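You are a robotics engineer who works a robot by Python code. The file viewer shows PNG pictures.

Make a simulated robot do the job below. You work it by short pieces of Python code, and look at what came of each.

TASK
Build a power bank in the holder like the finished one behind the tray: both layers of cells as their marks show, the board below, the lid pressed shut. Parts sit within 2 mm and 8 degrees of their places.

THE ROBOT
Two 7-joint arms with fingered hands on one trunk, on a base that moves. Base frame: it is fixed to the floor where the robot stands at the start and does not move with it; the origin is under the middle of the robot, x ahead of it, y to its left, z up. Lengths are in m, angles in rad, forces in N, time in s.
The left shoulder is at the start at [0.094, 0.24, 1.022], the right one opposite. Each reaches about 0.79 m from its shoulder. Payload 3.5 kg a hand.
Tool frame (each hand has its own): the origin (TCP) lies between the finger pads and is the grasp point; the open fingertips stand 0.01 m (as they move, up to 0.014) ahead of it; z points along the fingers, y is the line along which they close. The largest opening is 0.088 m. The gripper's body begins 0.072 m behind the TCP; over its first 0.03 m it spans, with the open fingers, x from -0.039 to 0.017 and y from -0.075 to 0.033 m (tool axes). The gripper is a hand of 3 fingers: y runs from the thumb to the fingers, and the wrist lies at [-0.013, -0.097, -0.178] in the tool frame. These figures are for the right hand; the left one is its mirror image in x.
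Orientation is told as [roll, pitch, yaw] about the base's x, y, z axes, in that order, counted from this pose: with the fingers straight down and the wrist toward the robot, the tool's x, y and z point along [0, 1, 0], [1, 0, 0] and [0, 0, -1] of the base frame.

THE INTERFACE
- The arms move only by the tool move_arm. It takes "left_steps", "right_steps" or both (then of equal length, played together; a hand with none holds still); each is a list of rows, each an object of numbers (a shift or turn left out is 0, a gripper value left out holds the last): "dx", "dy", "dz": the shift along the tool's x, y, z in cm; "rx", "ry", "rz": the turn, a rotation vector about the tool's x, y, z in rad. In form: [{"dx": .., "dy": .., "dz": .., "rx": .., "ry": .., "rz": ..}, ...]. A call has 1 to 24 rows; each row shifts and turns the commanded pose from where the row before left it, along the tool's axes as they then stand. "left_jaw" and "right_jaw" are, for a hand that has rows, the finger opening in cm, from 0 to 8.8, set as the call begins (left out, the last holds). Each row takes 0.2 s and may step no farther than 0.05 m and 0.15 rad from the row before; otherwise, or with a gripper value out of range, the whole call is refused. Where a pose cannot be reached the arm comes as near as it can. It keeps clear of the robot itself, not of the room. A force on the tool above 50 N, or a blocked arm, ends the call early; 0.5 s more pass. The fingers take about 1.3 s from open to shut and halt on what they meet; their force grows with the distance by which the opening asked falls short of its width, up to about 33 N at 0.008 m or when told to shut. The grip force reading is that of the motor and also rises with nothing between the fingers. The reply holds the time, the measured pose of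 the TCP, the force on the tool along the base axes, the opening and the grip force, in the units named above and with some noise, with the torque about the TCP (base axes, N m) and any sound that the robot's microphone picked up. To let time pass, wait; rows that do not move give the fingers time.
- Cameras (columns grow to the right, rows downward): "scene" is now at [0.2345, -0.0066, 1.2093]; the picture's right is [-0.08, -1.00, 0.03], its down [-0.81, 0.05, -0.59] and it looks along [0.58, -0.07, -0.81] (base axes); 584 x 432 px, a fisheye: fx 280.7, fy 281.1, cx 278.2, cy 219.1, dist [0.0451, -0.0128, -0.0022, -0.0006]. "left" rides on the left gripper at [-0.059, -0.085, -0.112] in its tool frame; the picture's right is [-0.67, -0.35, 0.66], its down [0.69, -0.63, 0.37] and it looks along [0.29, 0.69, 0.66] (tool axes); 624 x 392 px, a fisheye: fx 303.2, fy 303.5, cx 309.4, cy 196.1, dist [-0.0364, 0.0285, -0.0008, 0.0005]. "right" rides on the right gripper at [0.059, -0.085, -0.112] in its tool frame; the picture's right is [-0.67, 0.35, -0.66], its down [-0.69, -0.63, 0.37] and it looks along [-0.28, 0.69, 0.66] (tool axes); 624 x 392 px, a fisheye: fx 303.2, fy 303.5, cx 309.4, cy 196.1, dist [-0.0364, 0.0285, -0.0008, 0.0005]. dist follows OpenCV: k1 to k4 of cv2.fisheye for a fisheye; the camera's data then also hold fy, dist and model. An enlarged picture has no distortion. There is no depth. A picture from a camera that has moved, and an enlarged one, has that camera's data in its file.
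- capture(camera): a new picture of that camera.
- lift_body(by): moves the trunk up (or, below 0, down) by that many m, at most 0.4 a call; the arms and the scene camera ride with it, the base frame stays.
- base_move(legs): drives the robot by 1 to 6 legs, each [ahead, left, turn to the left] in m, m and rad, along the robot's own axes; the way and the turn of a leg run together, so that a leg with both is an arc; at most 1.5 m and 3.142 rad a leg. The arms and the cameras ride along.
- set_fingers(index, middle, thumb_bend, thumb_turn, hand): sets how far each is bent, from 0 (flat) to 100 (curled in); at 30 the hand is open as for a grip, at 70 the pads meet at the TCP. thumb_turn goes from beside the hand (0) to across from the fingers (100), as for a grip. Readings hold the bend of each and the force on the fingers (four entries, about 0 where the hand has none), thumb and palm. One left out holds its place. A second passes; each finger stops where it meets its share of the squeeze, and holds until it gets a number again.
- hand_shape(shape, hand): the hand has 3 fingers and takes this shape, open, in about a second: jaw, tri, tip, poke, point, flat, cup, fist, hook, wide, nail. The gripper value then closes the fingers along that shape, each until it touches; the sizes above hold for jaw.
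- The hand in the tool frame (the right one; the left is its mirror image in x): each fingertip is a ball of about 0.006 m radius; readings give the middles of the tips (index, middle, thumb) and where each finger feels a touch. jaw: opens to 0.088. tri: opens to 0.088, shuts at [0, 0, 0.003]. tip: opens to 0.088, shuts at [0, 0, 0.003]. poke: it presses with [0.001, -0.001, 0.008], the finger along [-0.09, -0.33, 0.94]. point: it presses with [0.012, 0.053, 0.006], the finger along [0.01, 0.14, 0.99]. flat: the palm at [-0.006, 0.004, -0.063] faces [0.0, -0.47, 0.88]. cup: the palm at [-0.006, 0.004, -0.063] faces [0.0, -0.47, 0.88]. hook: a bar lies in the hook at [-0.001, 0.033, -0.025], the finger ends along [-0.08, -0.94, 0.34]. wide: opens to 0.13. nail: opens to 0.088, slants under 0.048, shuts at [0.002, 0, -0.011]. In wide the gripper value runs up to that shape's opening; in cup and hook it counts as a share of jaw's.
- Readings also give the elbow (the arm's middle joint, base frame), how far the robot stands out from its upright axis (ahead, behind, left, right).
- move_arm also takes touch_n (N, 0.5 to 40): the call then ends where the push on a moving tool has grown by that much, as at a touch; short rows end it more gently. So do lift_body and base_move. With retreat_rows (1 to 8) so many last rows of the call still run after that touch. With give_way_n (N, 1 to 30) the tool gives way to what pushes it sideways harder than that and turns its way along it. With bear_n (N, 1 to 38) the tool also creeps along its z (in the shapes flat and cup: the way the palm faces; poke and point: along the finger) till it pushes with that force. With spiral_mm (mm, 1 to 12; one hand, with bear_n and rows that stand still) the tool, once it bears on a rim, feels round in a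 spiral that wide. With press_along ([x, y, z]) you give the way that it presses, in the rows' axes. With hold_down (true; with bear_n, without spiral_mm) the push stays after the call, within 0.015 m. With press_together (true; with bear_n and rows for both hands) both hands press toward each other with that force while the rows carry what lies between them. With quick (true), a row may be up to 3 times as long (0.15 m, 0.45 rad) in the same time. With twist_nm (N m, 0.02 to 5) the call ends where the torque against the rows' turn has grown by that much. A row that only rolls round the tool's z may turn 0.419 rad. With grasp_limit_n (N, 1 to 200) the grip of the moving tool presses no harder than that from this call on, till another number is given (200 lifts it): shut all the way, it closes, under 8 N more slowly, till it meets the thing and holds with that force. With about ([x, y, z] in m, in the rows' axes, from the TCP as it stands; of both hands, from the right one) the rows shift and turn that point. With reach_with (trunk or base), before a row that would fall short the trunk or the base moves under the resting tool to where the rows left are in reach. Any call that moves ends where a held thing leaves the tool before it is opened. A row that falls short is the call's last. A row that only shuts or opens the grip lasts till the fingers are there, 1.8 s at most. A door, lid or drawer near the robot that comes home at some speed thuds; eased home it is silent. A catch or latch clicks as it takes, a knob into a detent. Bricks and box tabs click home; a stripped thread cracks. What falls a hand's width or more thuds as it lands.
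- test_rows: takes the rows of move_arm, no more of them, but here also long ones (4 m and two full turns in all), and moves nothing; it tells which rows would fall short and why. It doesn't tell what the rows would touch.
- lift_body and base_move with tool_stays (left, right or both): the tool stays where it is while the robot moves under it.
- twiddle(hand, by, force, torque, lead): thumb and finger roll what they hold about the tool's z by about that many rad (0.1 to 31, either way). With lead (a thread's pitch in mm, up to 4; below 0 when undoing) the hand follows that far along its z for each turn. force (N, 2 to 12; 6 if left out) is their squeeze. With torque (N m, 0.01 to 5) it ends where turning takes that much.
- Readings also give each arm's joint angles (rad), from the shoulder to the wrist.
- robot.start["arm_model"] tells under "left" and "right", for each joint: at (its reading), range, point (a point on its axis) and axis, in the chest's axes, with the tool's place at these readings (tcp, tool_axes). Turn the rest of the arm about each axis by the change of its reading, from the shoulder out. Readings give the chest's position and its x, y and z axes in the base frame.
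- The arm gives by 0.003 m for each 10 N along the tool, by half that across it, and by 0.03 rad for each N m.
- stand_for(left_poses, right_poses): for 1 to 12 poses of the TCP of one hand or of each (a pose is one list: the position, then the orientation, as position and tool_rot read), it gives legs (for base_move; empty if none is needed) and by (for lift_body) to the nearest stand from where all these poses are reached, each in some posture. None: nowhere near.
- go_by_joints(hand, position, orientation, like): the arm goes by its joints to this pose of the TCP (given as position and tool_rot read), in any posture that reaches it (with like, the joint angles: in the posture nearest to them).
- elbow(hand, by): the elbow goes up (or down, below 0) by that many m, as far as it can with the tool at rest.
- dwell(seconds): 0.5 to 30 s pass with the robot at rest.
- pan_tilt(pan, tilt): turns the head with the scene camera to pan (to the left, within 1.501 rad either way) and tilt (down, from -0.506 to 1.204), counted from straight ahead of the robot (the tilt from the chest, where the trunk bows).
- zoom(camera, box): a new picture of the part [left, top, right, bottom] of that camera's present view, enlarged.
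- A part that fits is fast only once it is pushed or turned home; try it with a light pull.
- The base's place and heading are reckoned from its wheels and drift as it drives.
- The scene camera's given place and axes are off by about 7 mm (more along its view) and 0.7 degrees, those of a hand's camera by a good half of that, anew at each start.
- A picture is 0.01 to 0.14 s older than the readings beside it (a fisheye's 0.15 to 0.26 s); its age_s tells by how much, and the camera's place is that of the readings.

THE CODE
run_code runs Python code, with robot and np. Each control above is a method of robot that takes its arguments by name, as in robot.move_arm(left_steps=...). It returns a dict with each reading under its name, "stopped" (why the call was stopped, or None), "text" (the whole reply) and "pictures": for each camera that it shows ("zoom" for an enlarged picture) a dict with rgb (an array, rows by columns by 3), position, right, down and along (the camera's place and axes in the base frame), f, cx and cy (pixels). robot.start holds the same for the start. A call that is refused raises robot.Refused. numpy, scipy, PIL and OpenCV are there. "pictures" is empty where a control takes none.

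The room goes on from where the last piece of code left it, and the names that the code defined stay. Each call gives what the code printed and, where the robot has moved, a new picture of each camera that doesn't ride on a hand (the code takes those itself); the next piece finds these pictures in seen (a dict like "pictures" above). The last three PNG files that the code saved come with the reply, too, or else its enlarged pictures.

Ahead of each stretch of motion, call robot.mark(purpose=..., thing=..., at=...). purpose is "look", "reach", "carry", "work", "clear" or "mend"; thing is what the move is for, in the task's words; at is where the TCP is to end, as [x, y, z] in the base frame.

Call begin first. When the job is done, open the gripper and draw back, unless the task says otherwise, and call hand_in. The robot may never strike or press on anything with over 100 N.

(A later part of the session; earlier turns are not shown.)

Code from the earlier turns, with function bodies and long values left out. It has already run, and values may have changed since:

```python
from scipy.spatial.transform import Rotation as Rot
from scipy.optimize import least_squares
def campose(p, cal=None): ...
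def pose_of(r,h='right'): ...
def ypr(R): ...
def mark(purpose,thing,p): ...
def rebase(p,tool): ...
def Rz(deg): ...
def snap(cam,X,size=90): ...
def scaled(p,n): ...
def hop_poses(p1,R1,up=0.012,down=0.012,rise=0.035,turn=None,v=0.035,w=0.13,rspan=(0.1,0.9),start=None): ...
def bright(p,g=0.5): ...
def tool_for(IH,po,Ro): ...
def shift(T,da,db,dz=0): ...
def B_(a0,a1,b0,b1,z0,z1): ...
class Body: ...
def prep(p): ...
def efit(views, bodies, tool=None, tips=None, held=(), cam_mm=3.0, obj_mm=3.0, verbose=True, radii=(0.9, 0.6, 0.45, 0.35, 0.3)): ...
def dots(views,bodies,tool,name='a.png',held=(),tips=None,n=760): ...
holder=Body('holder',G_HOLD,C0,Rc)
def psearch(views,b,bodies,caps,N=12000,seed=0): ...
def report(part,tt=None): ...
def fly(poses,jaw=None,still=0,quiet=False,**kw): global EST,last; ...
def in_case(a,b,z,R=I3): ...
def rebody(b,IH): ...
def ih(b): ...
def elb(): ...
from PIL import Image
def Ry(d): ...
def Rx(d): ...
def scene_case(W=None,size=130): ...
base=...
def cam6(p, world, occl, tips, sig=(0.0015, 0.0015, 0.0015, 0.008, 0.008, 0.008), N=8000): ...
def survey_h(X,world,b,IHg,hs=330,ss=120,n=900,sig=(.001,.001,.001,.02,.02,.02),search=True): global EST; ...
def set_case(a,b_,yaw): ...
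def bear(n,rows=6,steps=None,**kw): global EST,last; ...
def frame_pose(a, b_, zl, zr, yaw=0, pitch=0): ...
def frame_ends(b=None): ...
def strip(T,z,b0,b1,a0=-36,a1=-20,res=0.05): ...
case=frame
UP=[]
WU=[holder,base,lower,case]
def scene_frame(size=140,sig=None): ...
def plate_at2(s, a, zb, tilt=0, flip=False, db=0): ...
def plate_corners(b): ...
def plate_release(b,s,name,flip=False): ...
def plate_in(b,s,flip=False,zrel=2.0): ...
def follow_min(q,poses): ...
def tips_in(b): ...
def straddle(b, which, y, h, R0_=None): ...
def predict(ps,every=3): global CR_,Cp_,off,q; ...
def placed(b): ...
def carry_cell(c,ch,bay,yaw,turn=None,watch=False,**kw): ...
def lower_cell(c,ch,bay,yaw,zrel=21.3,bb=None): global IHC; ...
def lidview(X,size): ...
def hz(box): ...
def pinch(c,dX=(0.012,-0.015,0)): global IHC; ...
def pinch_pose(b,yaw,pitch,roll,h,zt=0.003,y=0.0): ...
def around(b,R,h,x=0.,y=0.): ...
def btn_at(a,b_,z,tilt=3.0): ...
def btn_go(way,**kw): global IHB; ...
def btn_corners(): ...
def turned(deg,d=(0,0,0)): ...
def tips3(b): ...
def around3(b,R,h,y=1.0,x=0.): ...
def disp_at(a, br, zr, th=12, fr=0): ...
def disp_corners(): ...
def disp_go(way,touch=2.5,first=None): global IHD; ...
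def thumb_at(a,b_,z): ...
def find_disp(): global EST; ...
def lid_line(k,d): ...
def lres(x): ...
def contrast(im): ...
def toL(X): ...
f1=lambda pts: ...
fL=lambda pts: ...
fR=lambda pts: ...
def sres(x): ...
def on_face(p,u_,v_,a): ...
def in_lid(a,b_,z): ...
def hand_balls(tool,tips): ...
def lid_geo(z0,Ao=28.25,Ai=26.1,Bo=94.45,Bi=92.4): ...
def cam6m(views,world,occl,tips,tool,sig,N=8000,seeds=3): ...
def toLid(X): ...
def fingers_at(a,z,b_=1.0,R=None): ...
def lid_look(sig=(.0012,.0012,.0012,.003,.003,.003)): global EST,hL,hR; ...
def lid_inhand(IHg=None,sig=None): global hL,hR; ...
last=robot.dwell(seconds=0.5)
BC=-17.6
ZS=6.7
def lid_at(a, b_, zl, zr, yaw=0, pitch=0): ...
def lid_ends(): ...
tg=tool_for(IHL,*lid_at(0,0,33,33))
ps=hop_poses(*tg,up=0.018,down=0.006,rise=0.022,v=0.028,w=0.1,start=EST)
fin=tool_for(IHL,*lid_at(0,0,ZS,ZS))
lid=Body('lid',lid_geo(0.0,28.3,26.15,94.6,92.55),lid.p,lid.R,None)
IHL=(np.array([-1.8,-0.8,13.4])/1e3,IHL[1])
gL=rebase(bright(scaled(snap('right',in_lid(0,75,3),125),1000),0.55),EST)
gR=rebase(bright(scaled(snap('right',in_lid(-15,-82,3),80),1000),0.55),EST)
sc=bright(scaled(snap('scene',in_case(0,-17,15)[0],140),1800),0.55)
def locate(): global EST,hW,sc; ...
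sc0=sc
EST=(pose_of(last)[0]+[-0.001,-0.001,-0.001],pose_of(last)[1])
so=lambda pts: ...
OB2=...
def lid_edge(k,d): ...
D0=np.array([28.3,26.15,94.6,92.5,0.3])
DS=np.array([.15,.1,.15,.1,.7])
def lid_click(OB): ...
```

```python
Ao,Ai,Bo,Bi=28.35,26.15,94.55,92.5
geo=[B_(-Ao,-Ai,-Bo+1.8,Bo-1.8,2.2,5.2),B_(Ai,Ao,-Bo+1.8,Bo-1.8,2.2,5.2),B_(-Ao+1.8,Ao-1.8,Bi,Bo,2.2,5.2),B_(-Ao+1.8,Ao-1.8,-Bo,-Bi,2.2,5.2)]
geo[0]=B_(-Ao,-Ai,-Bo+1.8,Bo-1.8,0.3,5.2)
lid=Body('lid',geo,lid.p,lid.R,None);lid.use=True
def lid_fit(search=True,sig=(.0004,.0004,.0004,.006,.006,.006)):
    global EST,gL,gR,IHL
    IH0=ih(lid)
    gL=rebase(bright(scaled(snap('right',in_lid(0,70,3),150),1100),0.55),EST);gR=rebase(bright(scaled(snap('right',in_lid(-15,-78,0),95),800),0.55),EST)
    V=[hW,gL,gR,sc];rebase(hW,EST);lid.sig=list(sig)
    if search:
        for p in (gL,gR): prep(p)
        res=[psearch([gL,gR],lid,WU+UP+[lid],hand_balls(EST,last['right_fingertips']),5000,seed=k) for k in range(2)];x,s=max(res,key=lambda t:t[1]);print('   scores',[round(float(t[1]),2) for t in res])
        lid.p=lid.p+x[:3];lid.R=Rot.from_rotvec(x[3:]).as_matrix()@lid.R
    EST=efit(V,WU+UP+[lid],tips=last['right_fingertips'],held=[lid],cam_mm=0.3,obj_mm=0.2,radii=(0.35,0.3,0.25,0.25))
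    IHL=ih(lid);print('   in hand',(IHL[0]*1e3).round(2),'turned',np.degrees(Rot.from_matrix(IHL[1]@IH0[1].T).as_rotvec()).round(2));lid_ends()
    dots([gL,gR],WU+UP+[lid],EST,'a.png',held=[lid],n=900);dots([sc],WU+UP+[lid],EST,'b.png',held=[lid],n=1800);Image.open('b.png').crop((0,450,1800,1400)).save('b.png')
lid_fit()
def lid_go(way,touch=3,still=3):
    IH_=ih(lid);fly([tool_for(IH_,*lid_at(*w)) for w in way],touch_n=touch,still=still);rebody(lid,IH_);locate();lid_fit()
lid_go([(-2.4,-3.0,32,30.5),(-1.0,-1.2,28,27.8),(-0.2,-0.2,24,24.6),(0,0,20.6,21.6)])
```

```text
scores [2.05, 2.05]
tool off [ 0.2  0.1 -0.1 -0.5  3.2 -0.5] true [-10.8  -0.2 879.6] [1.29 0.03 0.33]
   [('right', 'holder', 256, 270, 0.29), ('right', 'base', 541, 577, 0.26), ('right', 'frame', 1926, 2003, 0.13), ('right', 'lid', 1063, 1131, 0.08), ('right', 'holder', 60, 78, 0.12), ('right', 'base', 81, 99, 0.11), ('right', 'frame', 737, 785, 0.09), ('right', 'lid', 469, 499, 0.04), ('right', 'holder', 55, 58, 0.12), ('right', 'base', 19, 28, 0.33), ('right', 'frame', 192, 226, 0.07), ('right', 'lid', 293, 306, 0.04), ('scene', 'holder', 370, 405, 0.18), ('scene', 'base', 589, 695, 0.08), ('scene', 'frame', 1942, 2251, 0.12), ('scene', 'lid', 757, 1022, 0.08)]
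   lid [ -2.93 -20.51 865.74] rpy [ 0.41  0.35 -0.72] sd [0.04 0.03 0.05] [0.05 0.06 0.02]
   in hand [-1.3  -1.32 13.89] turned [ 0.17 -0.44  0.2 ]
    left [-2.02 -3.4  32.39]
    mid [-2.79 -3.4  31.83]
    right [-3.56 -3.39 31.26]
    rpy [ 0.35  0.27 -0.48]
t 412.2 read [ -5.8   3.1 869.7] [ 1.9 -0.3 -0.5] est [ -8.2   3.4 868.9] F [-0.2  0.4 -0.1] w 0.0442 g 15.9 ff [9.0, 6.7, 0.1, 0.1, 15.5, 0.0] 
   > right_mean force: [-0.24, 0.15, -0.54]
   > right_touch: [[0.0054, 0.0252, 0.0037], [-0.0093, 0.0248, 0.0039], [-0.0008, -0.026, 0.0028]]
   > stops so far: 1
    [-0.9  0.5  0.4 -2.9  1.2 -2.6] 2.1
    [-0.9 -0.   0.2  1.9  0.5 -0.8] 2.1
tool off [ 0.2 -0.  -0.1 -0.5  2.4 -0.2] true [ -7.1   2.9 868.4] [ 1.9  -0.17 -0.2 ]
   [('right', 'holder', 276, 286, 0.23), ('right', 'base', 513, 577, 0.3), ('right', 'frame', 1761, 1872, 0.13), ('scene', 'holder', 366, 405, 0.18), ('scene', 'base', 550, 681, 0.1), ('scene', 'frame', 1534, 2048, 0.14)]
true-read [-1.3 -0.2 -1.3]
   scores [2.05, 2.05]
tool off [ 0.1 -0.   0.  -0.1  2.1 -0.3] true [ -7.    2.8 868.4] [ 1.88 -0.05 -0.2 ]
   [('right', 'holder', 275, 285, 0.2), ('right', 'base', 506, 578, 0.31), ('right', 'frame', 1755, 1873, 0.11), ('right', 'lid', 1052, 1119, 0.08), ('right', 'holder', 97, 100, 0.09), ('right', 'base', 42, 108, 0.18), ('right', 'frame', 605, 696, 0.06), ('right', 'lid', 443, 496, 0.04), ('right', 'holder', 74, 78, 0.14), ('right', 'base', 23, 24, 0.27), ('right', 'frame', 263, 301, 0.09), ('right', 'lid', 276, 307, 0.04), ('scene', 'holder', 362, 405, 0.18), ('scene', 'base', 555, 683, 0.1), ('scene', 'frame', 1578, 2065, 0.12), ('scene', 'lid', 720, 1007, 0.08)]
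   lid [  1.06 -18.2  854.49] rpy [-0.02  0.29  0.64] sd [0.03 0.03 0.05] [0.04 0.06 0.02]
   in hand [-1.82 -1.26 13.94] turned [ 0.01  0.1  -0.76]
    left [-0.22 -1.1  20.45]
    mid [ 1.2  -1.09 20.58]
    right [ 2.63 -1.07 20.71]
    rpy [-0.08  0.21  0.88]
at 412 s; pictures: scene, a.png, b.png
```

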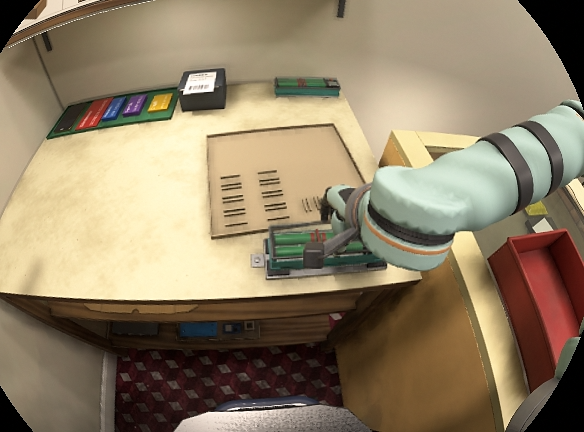

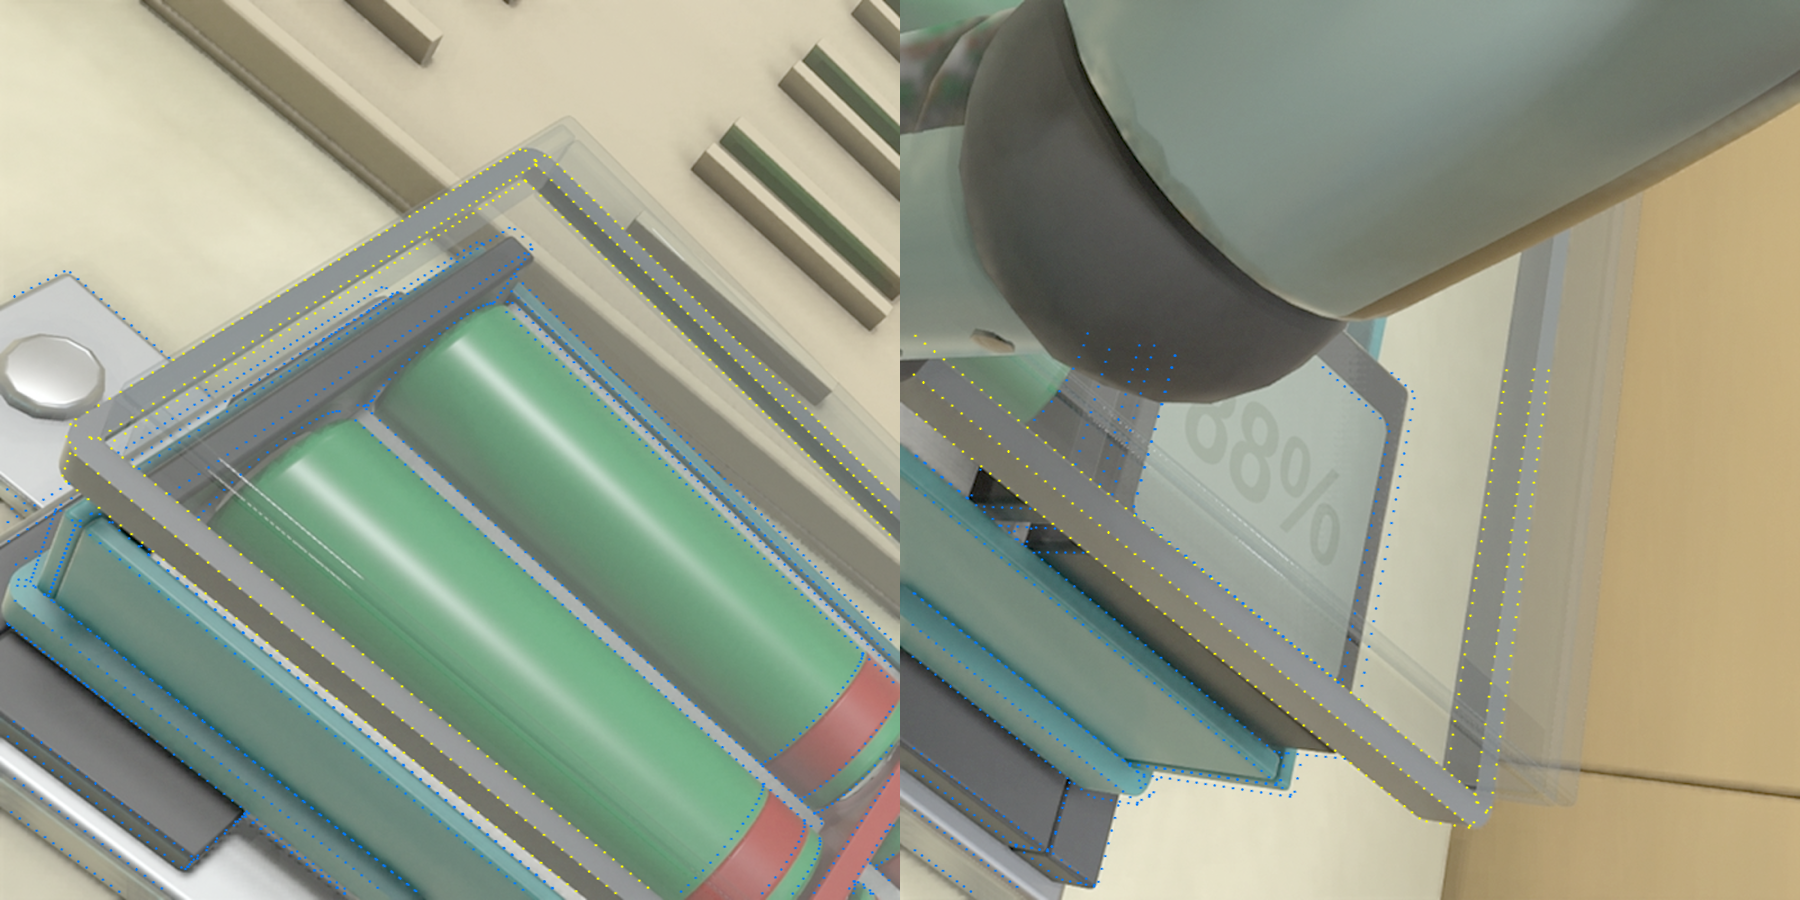

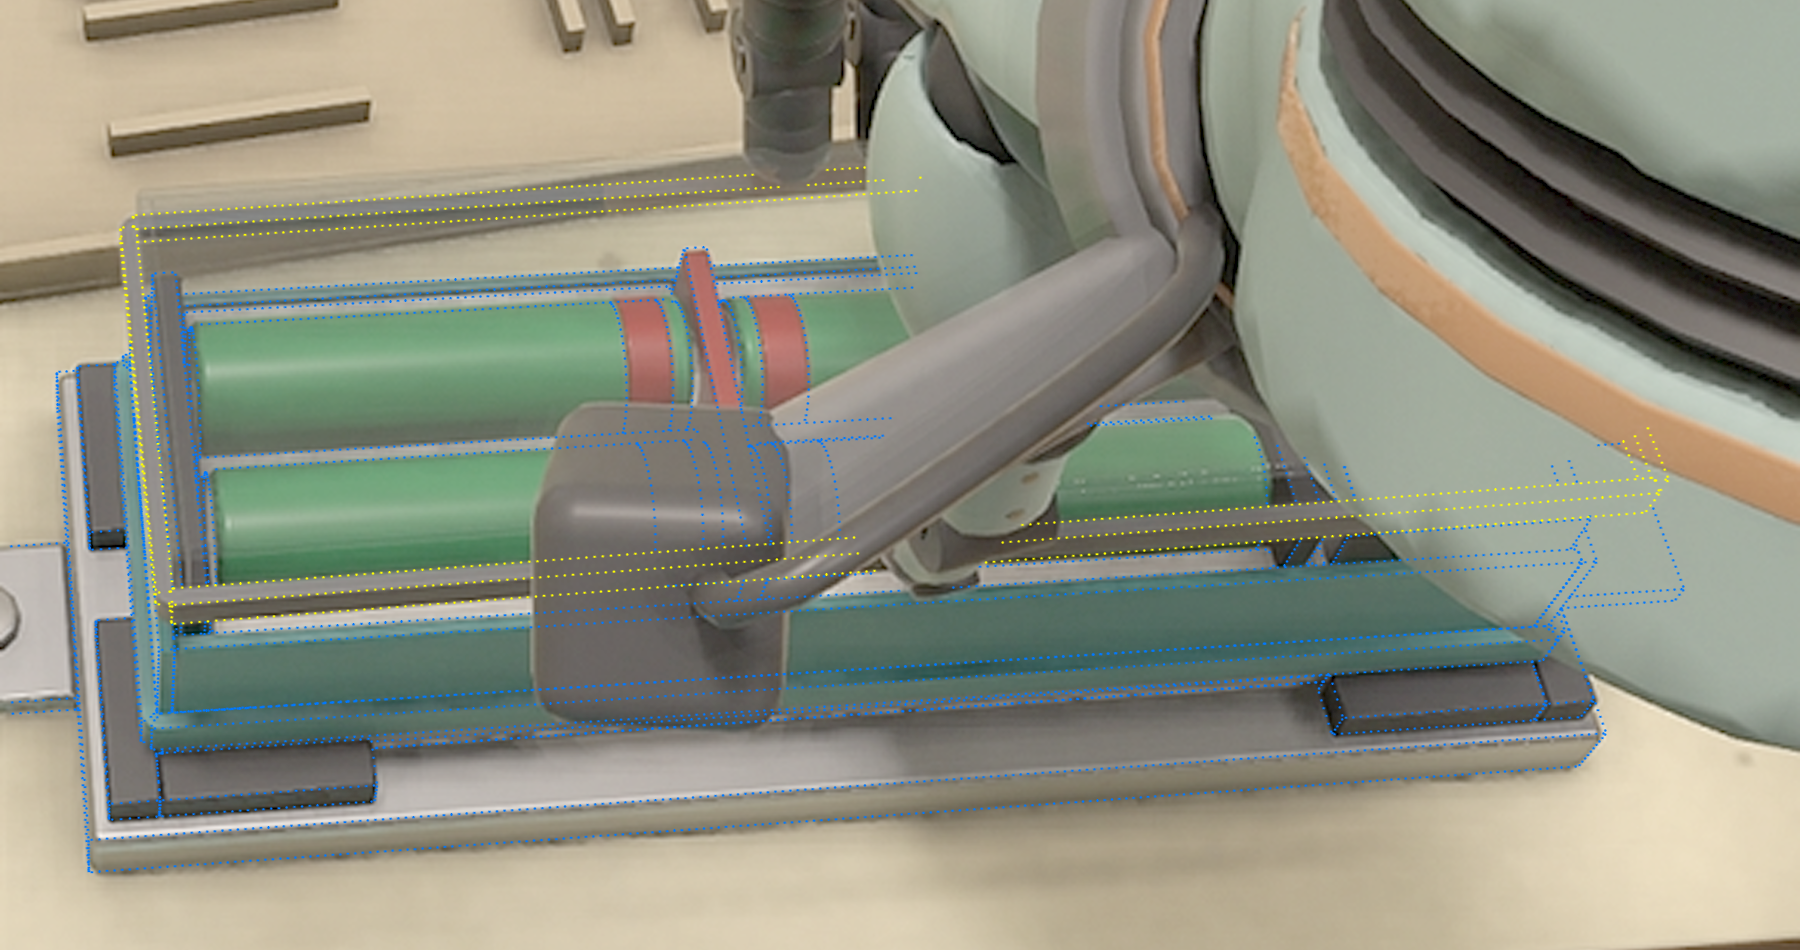

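```python
def locate2(sig=(.001,.001,.001,.003,.003,.003)):
    global EST,gL,gR,hW,sc
    IH_=ih(lid);holder.use=base.use=False;lid.use=False
    gL=bright(scaled(snap('right',in_lid(0,70,0),160),1100),0.55);gR=bright(scaled(snap('right',in_lid(-15,-70,-5),110),900),0.55)
    hW=bright(scaled(snap('right',in_lid(-5,10,0),150),1000),0.55)
    EST=cam6m([gL,gR,hW],WU+UP,[lid],last['right_fingertips'],EST,sig,N=6000,seeds=2);rebody(lid,IH_);lid.use=True
    V=[gL,gR,hW]
    for p in V: rebase(p,EST);prep(p)
    lid.sig=[.0004,.0004,.0004,.006,.006,.008]
    res=[psearch([gL,gR],lid,WU+UP+[lid],hand_balls(EST,last['right_fingertips']),5000,seed=k) for k in range(2)];x,s=max(res,key=lambda t:t[1]);print('   scores',[round(float(t[1]),2) for t in res])
    lid.p=lid.p+x[:3];lid.R=Rot.from_rotvec(x[3:]).as_matrix()@lid.R
    EST=efit(V,WU+UP+[lid],tips=last['right_fingertips'],held=[lid],cam_mm=0.15,obj_mm=0.15,radii=(0.3,0.25,0.25,0.25))
    holder.use=base.use=True
    I_=ih(lid);print('   in hand',(I_[0]*1e3).round(2),'turned',np.degrees(Rot.from_matrix(I_[1]@IH_[1].T).as_rotvec()).round(2),'true-read',((EST[0]-pose_of(last)[0])*1e3).round(1));lid_ends()
    dots([gL,gR],[case]+UP+[lid],EST,'a.png',held=[lid],n=950)
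locate2()
```

```text
[ 0.2 -0.5 -0.6  2.3 -2.3  0.9] 2.11
    [ 0.2 -0.5 -0.6  1.7 -3.   0.7] 2.11
   scores [2.08, 2.08]
tool off [ 0.   0.1 -0.1 -2.3 -1.1 -0.7] true [ -7.1   3.5 868.9] [ 1.79  0.03 -0.46]
   [('right', 'frame', 733, 789, 0.05), ('right', 'lid', 463, 528, 0.04), ('right', 'frame', 412, 445, 0.05), ('right', 'lid', 300, 330, 0.02), ('right', 'frame', 718, 822, 0.07), ('right', 'lid', 331, 354, 0.04)]
   lid [  0.88 -17.59 854.99] rpy [-0.28  0.43  0.54] sd [0.05 0.05 0.07] [0.07 0.09 0.04]
   in hand [-1.84 -1.28 13.92] turned [0.07 0.   0.  ] true-read [-1.3  0.4 -0.8]
    left [-0.24 -0.49 20.53]
    mid [ 1.03 -0.48 21.08]
    right [ 2.29 -0.47 21.62]
    rpy [-0.34  0.35  0.78]
at 412 s; pictures: a.png
```

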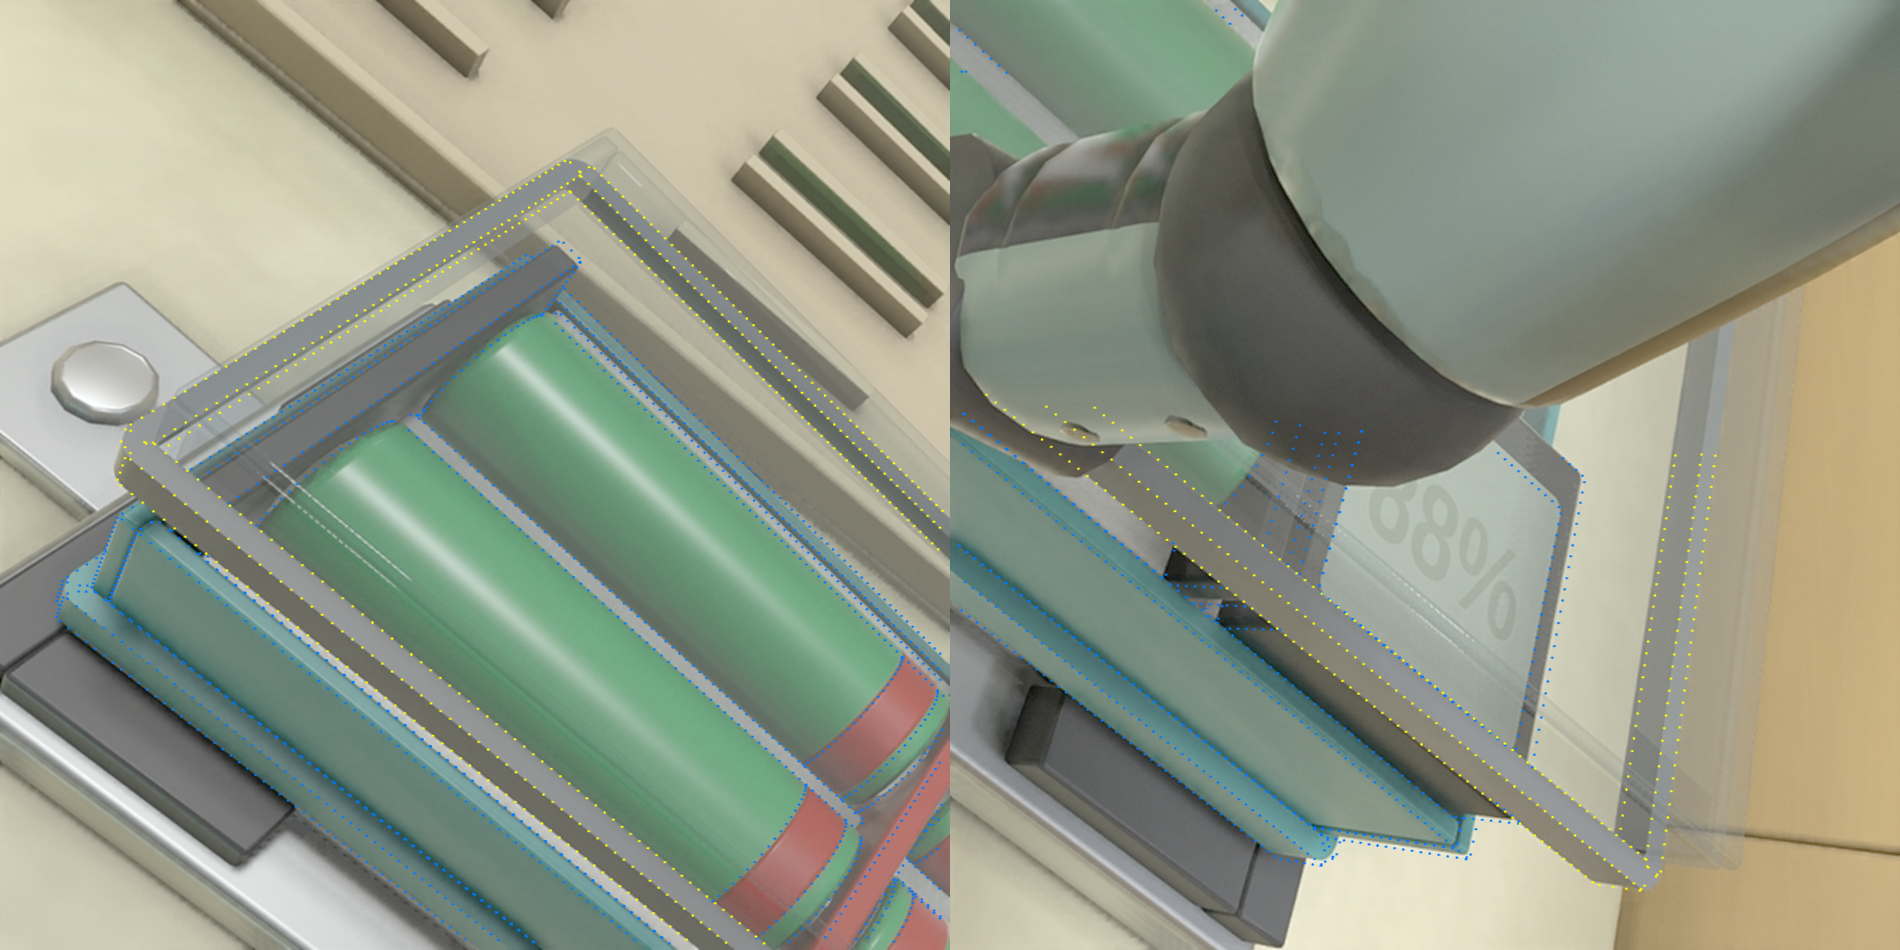

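```python
BC=-17.5
def W_(aL,aR,b_,zl,zr): return ((aL+aR)/2,b_,zl,zr,np.degrees((aR-aL)/185))
def lid_go(way,touch=3,still=3):
    IH_=ih(lid);fly([tool_for(IH_,*lid_at(*W_(*w))) for w in way],touch_n=touch,still=still);rebody(lid,IH_);locate2()
lid_go([(0.1,1.0,-0.1,19.8,20.8),(0.4,-0.2,0.3,18.6,19.5),(0.5,-0.5,0.3,17.4,18.2)]);print(last['right_joint angles'])
```

```text
t 413.6 read [ -6.1   5.4 865.5] [ 1.  -0.7 -0.5] est [ -8.2   4.3 865.6] F [1.2 0.3 0.7] w 0.0442 g 15.7 ff [9.0, 6.6, 0.0, 0.1, 15.5, 0.0] 
   > right_mean force: [0.16, -0.15, -0.29]
   > right_touch: [[0.0044, 0.026, 0.0043], [-0.0094, 0.025, 0.0039], [0.0005, -0.0259, 0.0028]]
   > stops so far: 1
    [-0.1  0.3  0.2 -1.1  4.  -2.5] 2.08
    [-0.1  0.3  0.2 -1.2  4.4 -2.7] 2.08
   scores [2.1, 2.1]
tool off [ 0.  -0.2  0.   4.4  2.9  1.5] true [ -8.1   3.8 865.4] [ 0.93 -0.41 -0.06]
   [('right', 'frame', 585, 666, 0.08), ('right', 'lid', 476, 530, 0.06), ('right', 'frame', 276, 357, 0.15), ('right', 'lid', 302, 332, 0.04), ('right', 'frame', 568, 681, 0.15), ('right', 'lid', 323, 357, 0.06)]
   lid [ -0.14 -17.3  851.63] rpy [ 0.24  0.09 -0.24] sd [0.06 0.05 0.07] [0.08 0.09 0.04]
   in hand [-1.95 -1.39 13.79] turned [ 0.09  0.11 -0.07] true-read [-2.  -1.6 -0.1]
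    left [ 0.   -0.29 18.01]
    mid [ 0.01 -0.29 17.72]
    right [ 0.02 -0.29 17.42]
    rpy [0.18 0.   0.  ]
[2.22, 1.131, -1.817, 2.48, -2.569, 1.534, -1.644]
at 414 s; pictures: scene, a.png
```

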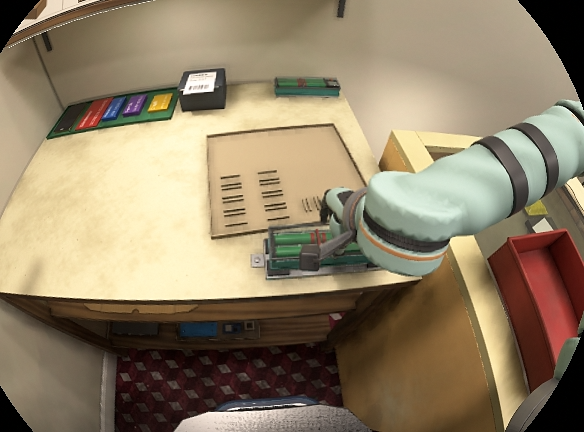

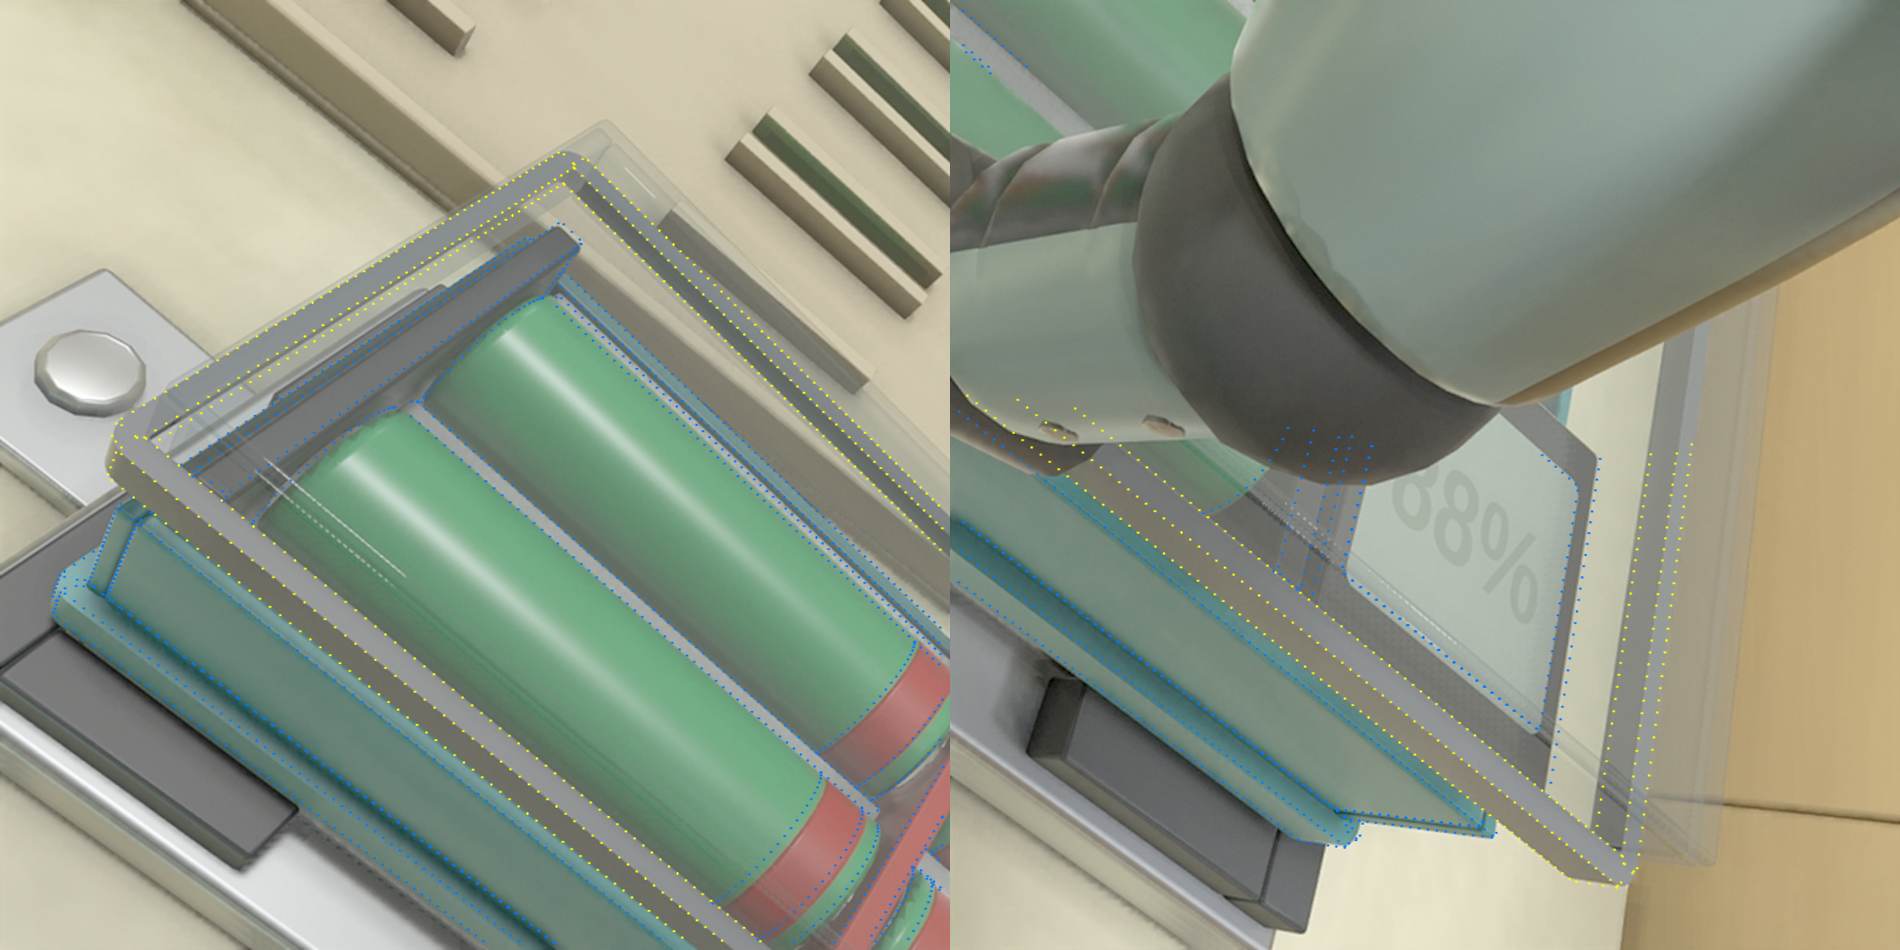

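```python
IH_=ih(lid)
way=[(-0.15,0.3,-1.3),(-0.3,0.4,-2.6),(-0.3,0.4,-3.8),(-0.1,0.3,-4.9),(0,0.3,-6.0),(0,0.3,-7.2),(0,0.3,-8.4),(0,0.3,-9.6),(0,0.3,-10.6)]
fly([shift(EST,*w) for w in way],touch_n=2.5,still=2);rebody(lid,IH_);locate2()
```

```text
t 416.0 read [ -7.6   5.  855.4] [ 1.  -0.6 -0.5] est [ -8.1   4.1 854.8] F [ 0.4 -0.7 -0.1] w 0.0442 g 16.3 ff [9.0, 6.6, 0.1, 0.0, 15.5, 0.1] 
   > right_mean force: [0.1, 0.0, 0.13]
   > right_touch: [[0.0057, 0.0264, 0.0041], [-0.0099, 0.0256, 0.004], [-0.0002, -0.0262, 0.0028]]
   > stops so far: 1
    [-0.   0.2 -0.1  3.  -4.6 -0.4] 2.0
    [-0.   0.2 -0.1  3.5 -4.  -0.1] 2.0
   scores [2.05, 2.05]
tool off [ 0.1  0.1 -0.2 -2.7  1.6 -2.2] true [ -7.9   4.  854.8] [ 0.83 -0.05 -0.38]
   [('right', 'frame', 602, 762, 0.07), ('right', 'lid', 472, 487, 0.06), ('right', 'frame', 363, 415, 0.07), ('right', 'lid', 221, 238, 0.04), ('right', 'frame', 600, 747, 0.05), ('right', 'lid', 301, 341, 0.04)]
   lid [  0.04 -17.22 840.91] rpy [ 0.01  0.58 -0.16] sd [0.06 0.05 0.09] [0.09 0.1  0.04]
   in hand [-1.97 -1.31 13.87] turned [ 0.14  0.09 -0.18] true-read [-0.3 -1.  -0.6]
    left [ 0.07 -0.22  6.92]
    mid [ 0.21 -0.22  6.99]
    right [ 0.34 -0.22  7.07]
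    rpy [-0.05  0.5   0.08]
at 416 s; pictures: scene, a.png
```

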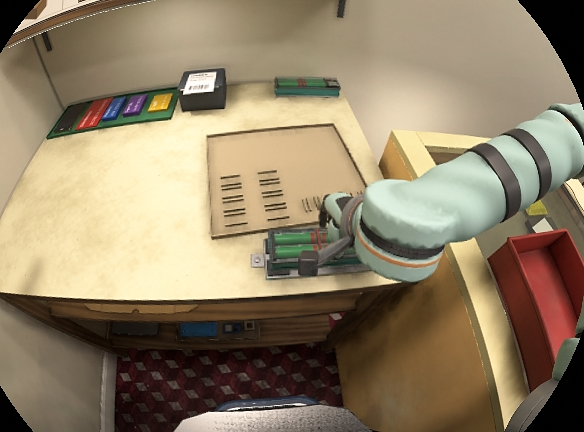

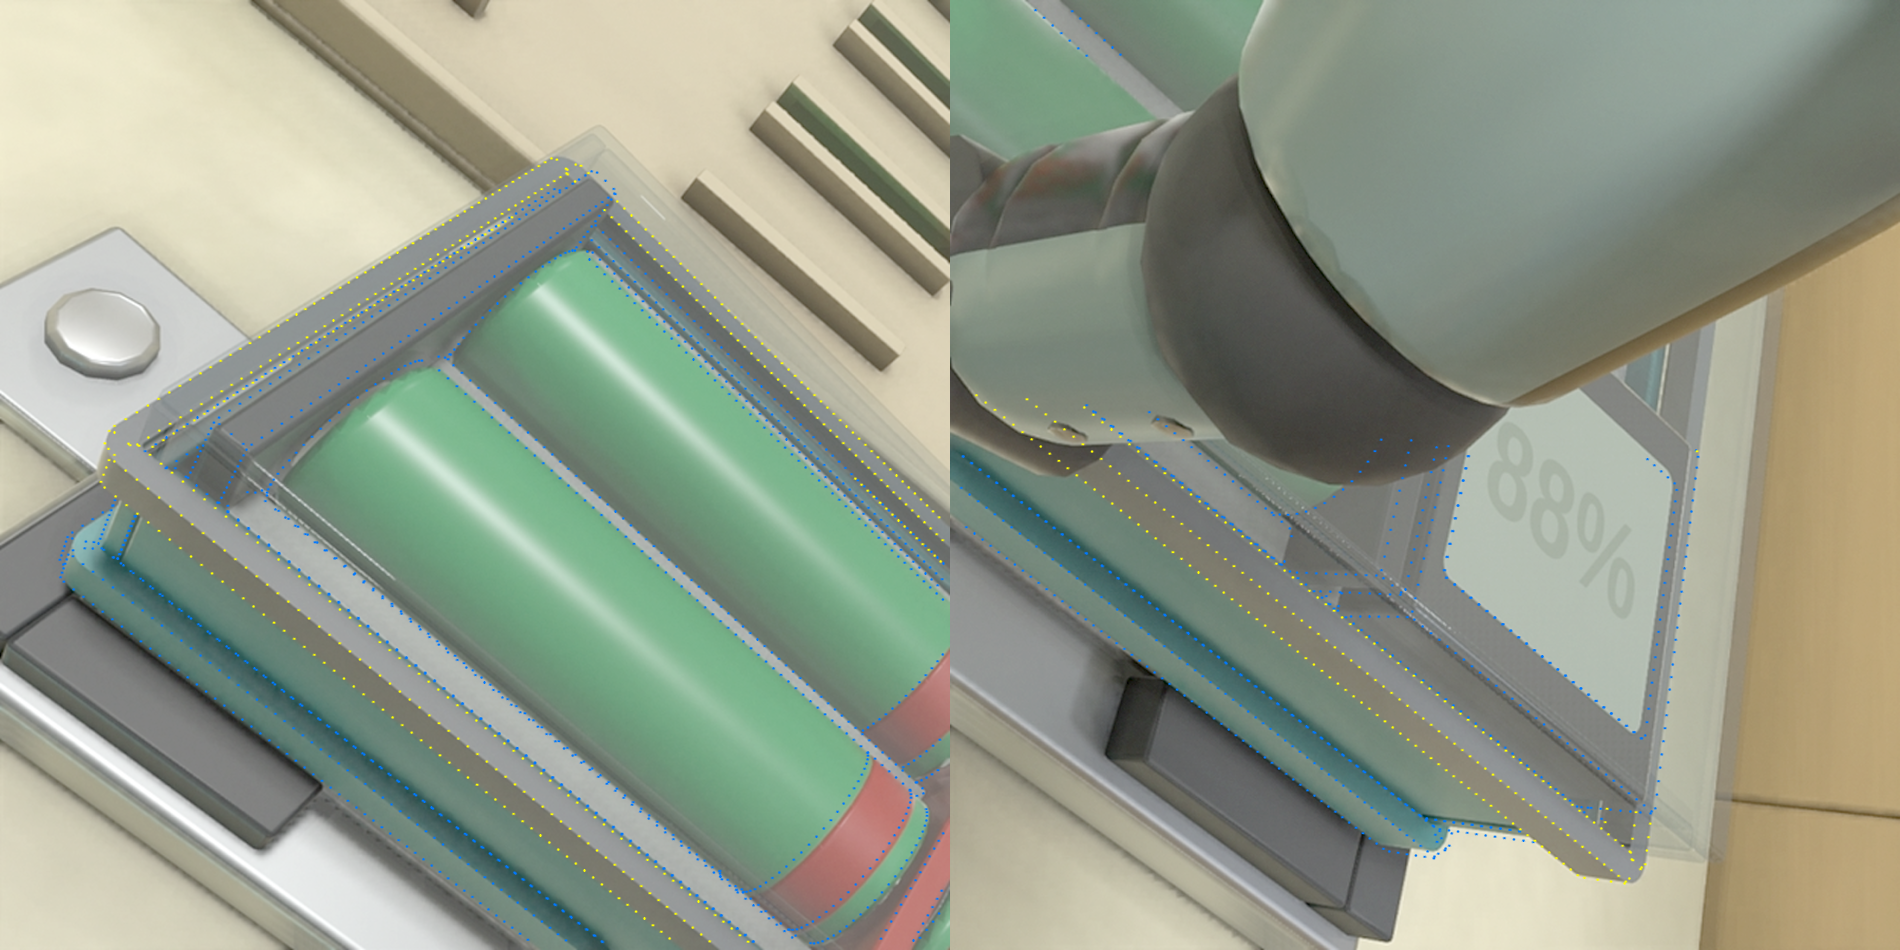

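```python
mark('work','lid',shift(EST,0,0,-1)[0])
IH_=ih(lid)
bear(12,rows=6);print(last['text'][-400:])
rebody(lid,IH_);locate2(sig=(.001,.001,.002,.004,.004,.004))
```

```text
t 417.4 read [ -7.9   3.6 854.7] [ 0.8 -0.9 -0.5] est [ -8.2   2.6 854.1] F [ 0.   1.1 11.9] w 0.0442 g 15.8 ff [9.0, 9.9, 0.0, 0.1, 16.3, 0.1] 
   > right_mean force: [0.06, 0.61, 9.81]
   > right_touch: [[0.0055, 0.0259, 0.003], [-0.0098, 0.0255, 0.0057], [-0.001, -0.0256, 0.0023]]
   > stops so far: 1
w: [0.723, -0.009, 1.1579]
right joints allow a turn about the tool's z of: [5.585, -1.047]
trunk travel left (down, up): [-0.12, 0.335]
robot x, y, heading: [0.2114, 0.1084, 0.6]
stands out: [0.502, 0.249, 0.606, 0.456]
chest position: [0.2612, 0.142, 1.0323]
chest axes: [[0.7861, 0.5437, -0.294], [-0.5692, 0.8222, -0.0015], [0.241, 0.1685, 0.9558]]
head pan, tilt: [-0.089, 0.648]
stops so far: 1
    [ 0.  -1.4  0.2 -0.4  2.1 -0.7] 1.95
    [-0.1 -1.5  0.4  0.9  4.4  0.3] 1.95
   scores [2.01, 2.01]
tool off [ 0.1  0.1  0.  -4.3 -4.7 -1.4] true [ -8.1   4.3 853.7] [ 0.74 -0.57 -0.68]
   [('right', 'frame', 648, 758, 0.09), ('right', 'lid', 452, 463, 0.04), ('right', 'frame', 382, 415, 0.07), ('right', 'lid', 221, 236, 0.04), ('right', 'frame', 596, 735, 0.06), ('right', 'lid', 236, 264, 0.02)]
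   lid [ -0.19 -16.96 840.95] rpy [-0.1   0.59 -0.32] sd [0.07 0.06 0.09] [0.1  0.11 0.05]
   in hand [-1.95 -1.48 12.72] turned [0.52 0.2  0.06] true-read [-0.2  0.6 -1. ]
    left [0.1  0.04 6.78]
    mid [-0.03  0.04  7.03]
    right [-0.15  0.04  7.27]
    rpy [-0.15  0.51 -0.08]
at 417 s; pictures: scene, a.png
```

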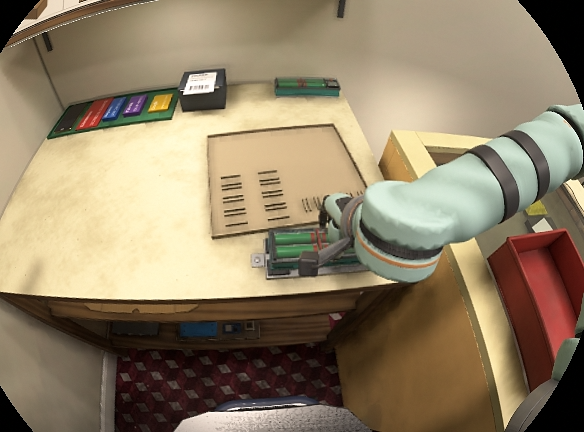

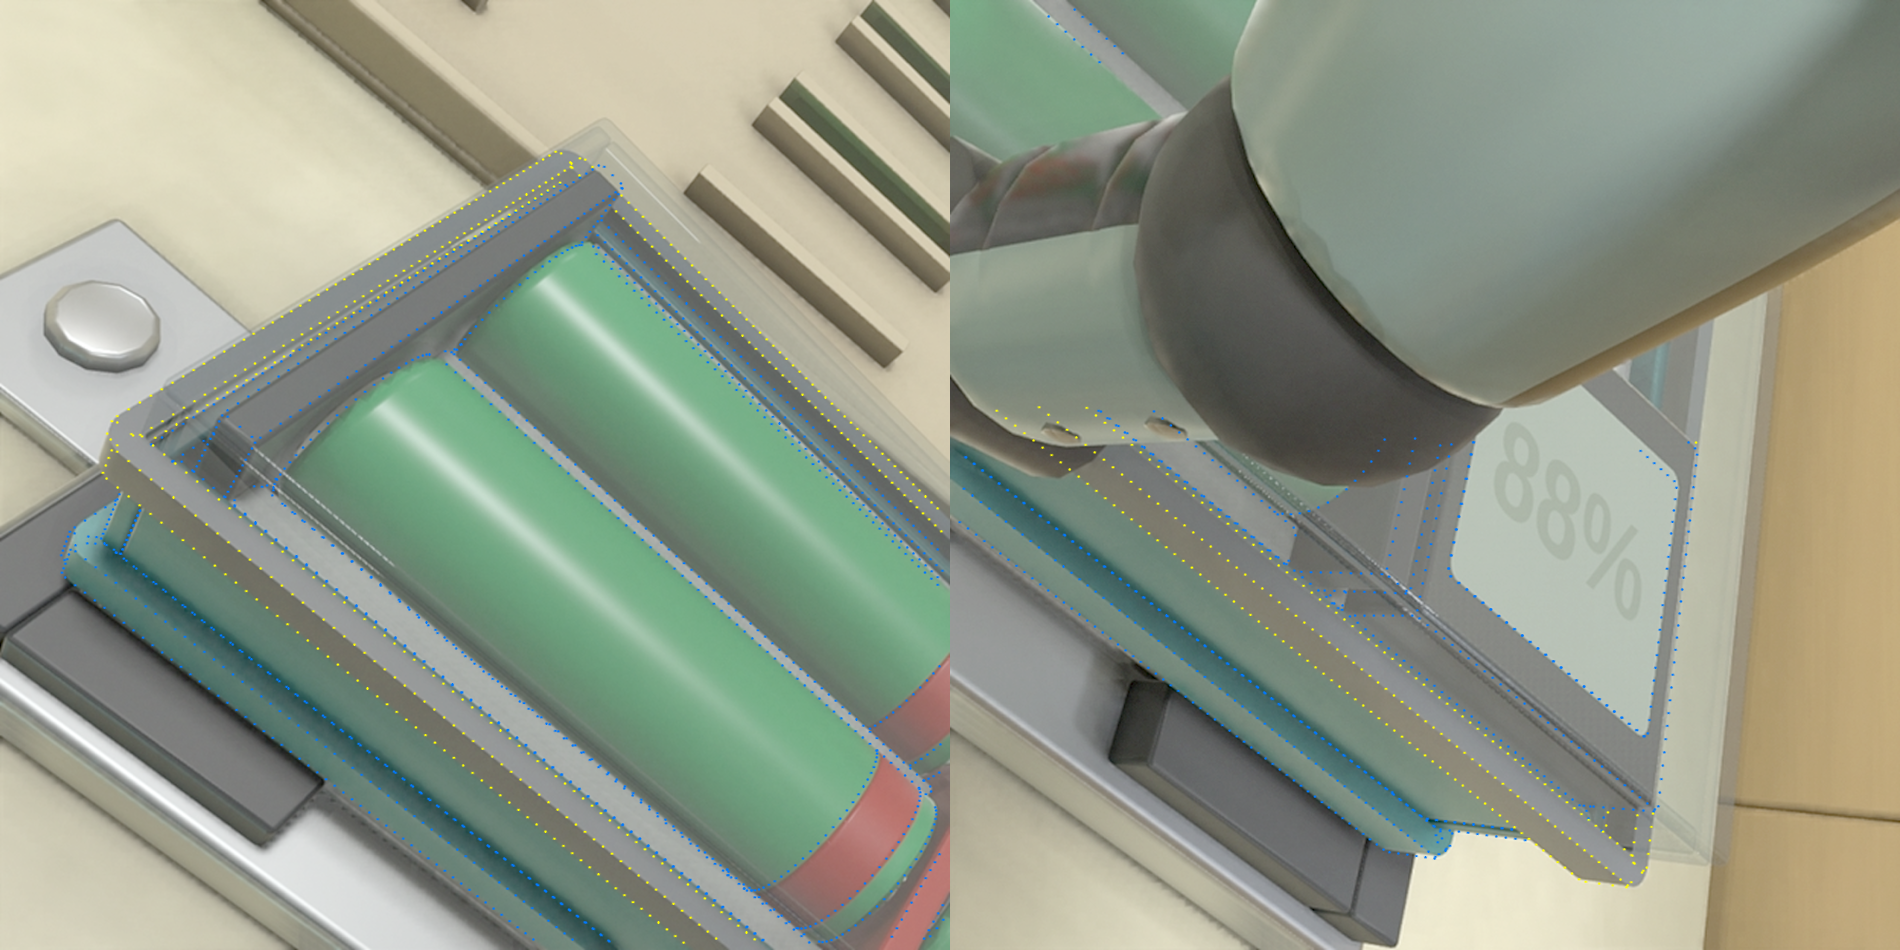

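```python
IH_=ih(lid);lp=(lid.p.copy(),lid.R.copy())
bear(22,rows=8)
print([l for l in last['text'].split('\n') if 'sound' in l.lower() or 'heard' in l.lower() or 'micro' in l.lower()])
lid.p,lid.R=lp;locate2(sig=(.001,.001,.0015,.004,.004,.004))
```

```text
t 419.2 read [ -7.8   4.9 852.7] [ 1.  -1.3 -0.5] est [ -8.    5.5 851.7] F [ 0.2 -1.3 21.3] w 0.0445 g 15.5 ff [9.5, 12.9, 0.0, 0.0, 17.0, 0.0] 
   > right_mean force: [0.45, -0.13, 19.3]
   > right_touch: [[0.0049, 0.026, 0.004], [-0.01, 0.0265, 0.0069], [-0.001, -0.0271, 0.0039]]
   > heard: snap
   > stops so far: 1
['heard: snap']
    [-0.1  1.1 -0.2 -3.7  3.3 -0.2] 1.92
    [-0.1  1.  -0.1 -2.6  4.1  0.5] 1.92
   scores [1.76, 1.76]
tool off [ 0.2  0.1 -0.1 -3.4 -4.6 -1.5] true [ -7.8   4.5 851.7] [ 0.67 -1.02 -0.67]
   [('right', 'frame', 587, 735, 0.08), ('right', 'lid', 386, 402, 0.04), ('right', 'frame', 390, 416, 0.08), ('right', 'lid', 206, 240, 0.02), ('right', 'frame', 580, 711, 0.07), ('right', 'lid', 226, 257, 0.02)]
   lid [ -0.22 -17.15 840.32] rpy [-0.12  0.89 -0.31] sd [0.1  0.07 0.14] [0.1  0.13 0.05]
   in hand [-2.44 -1.92 11.38] turned [ 0.75 -0.03 -0.1 ] true-read [ 0.1 -0.3 -1. ]
    left [ 0.04 -0.16  6.12]
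    mid [-0.06 -0.15  6.4 ]
    right [-0.16 -0.15  6.68]
    rpy [-0.17  0.8  -0.06]
at 419 s; pictures: scene, a.png
```

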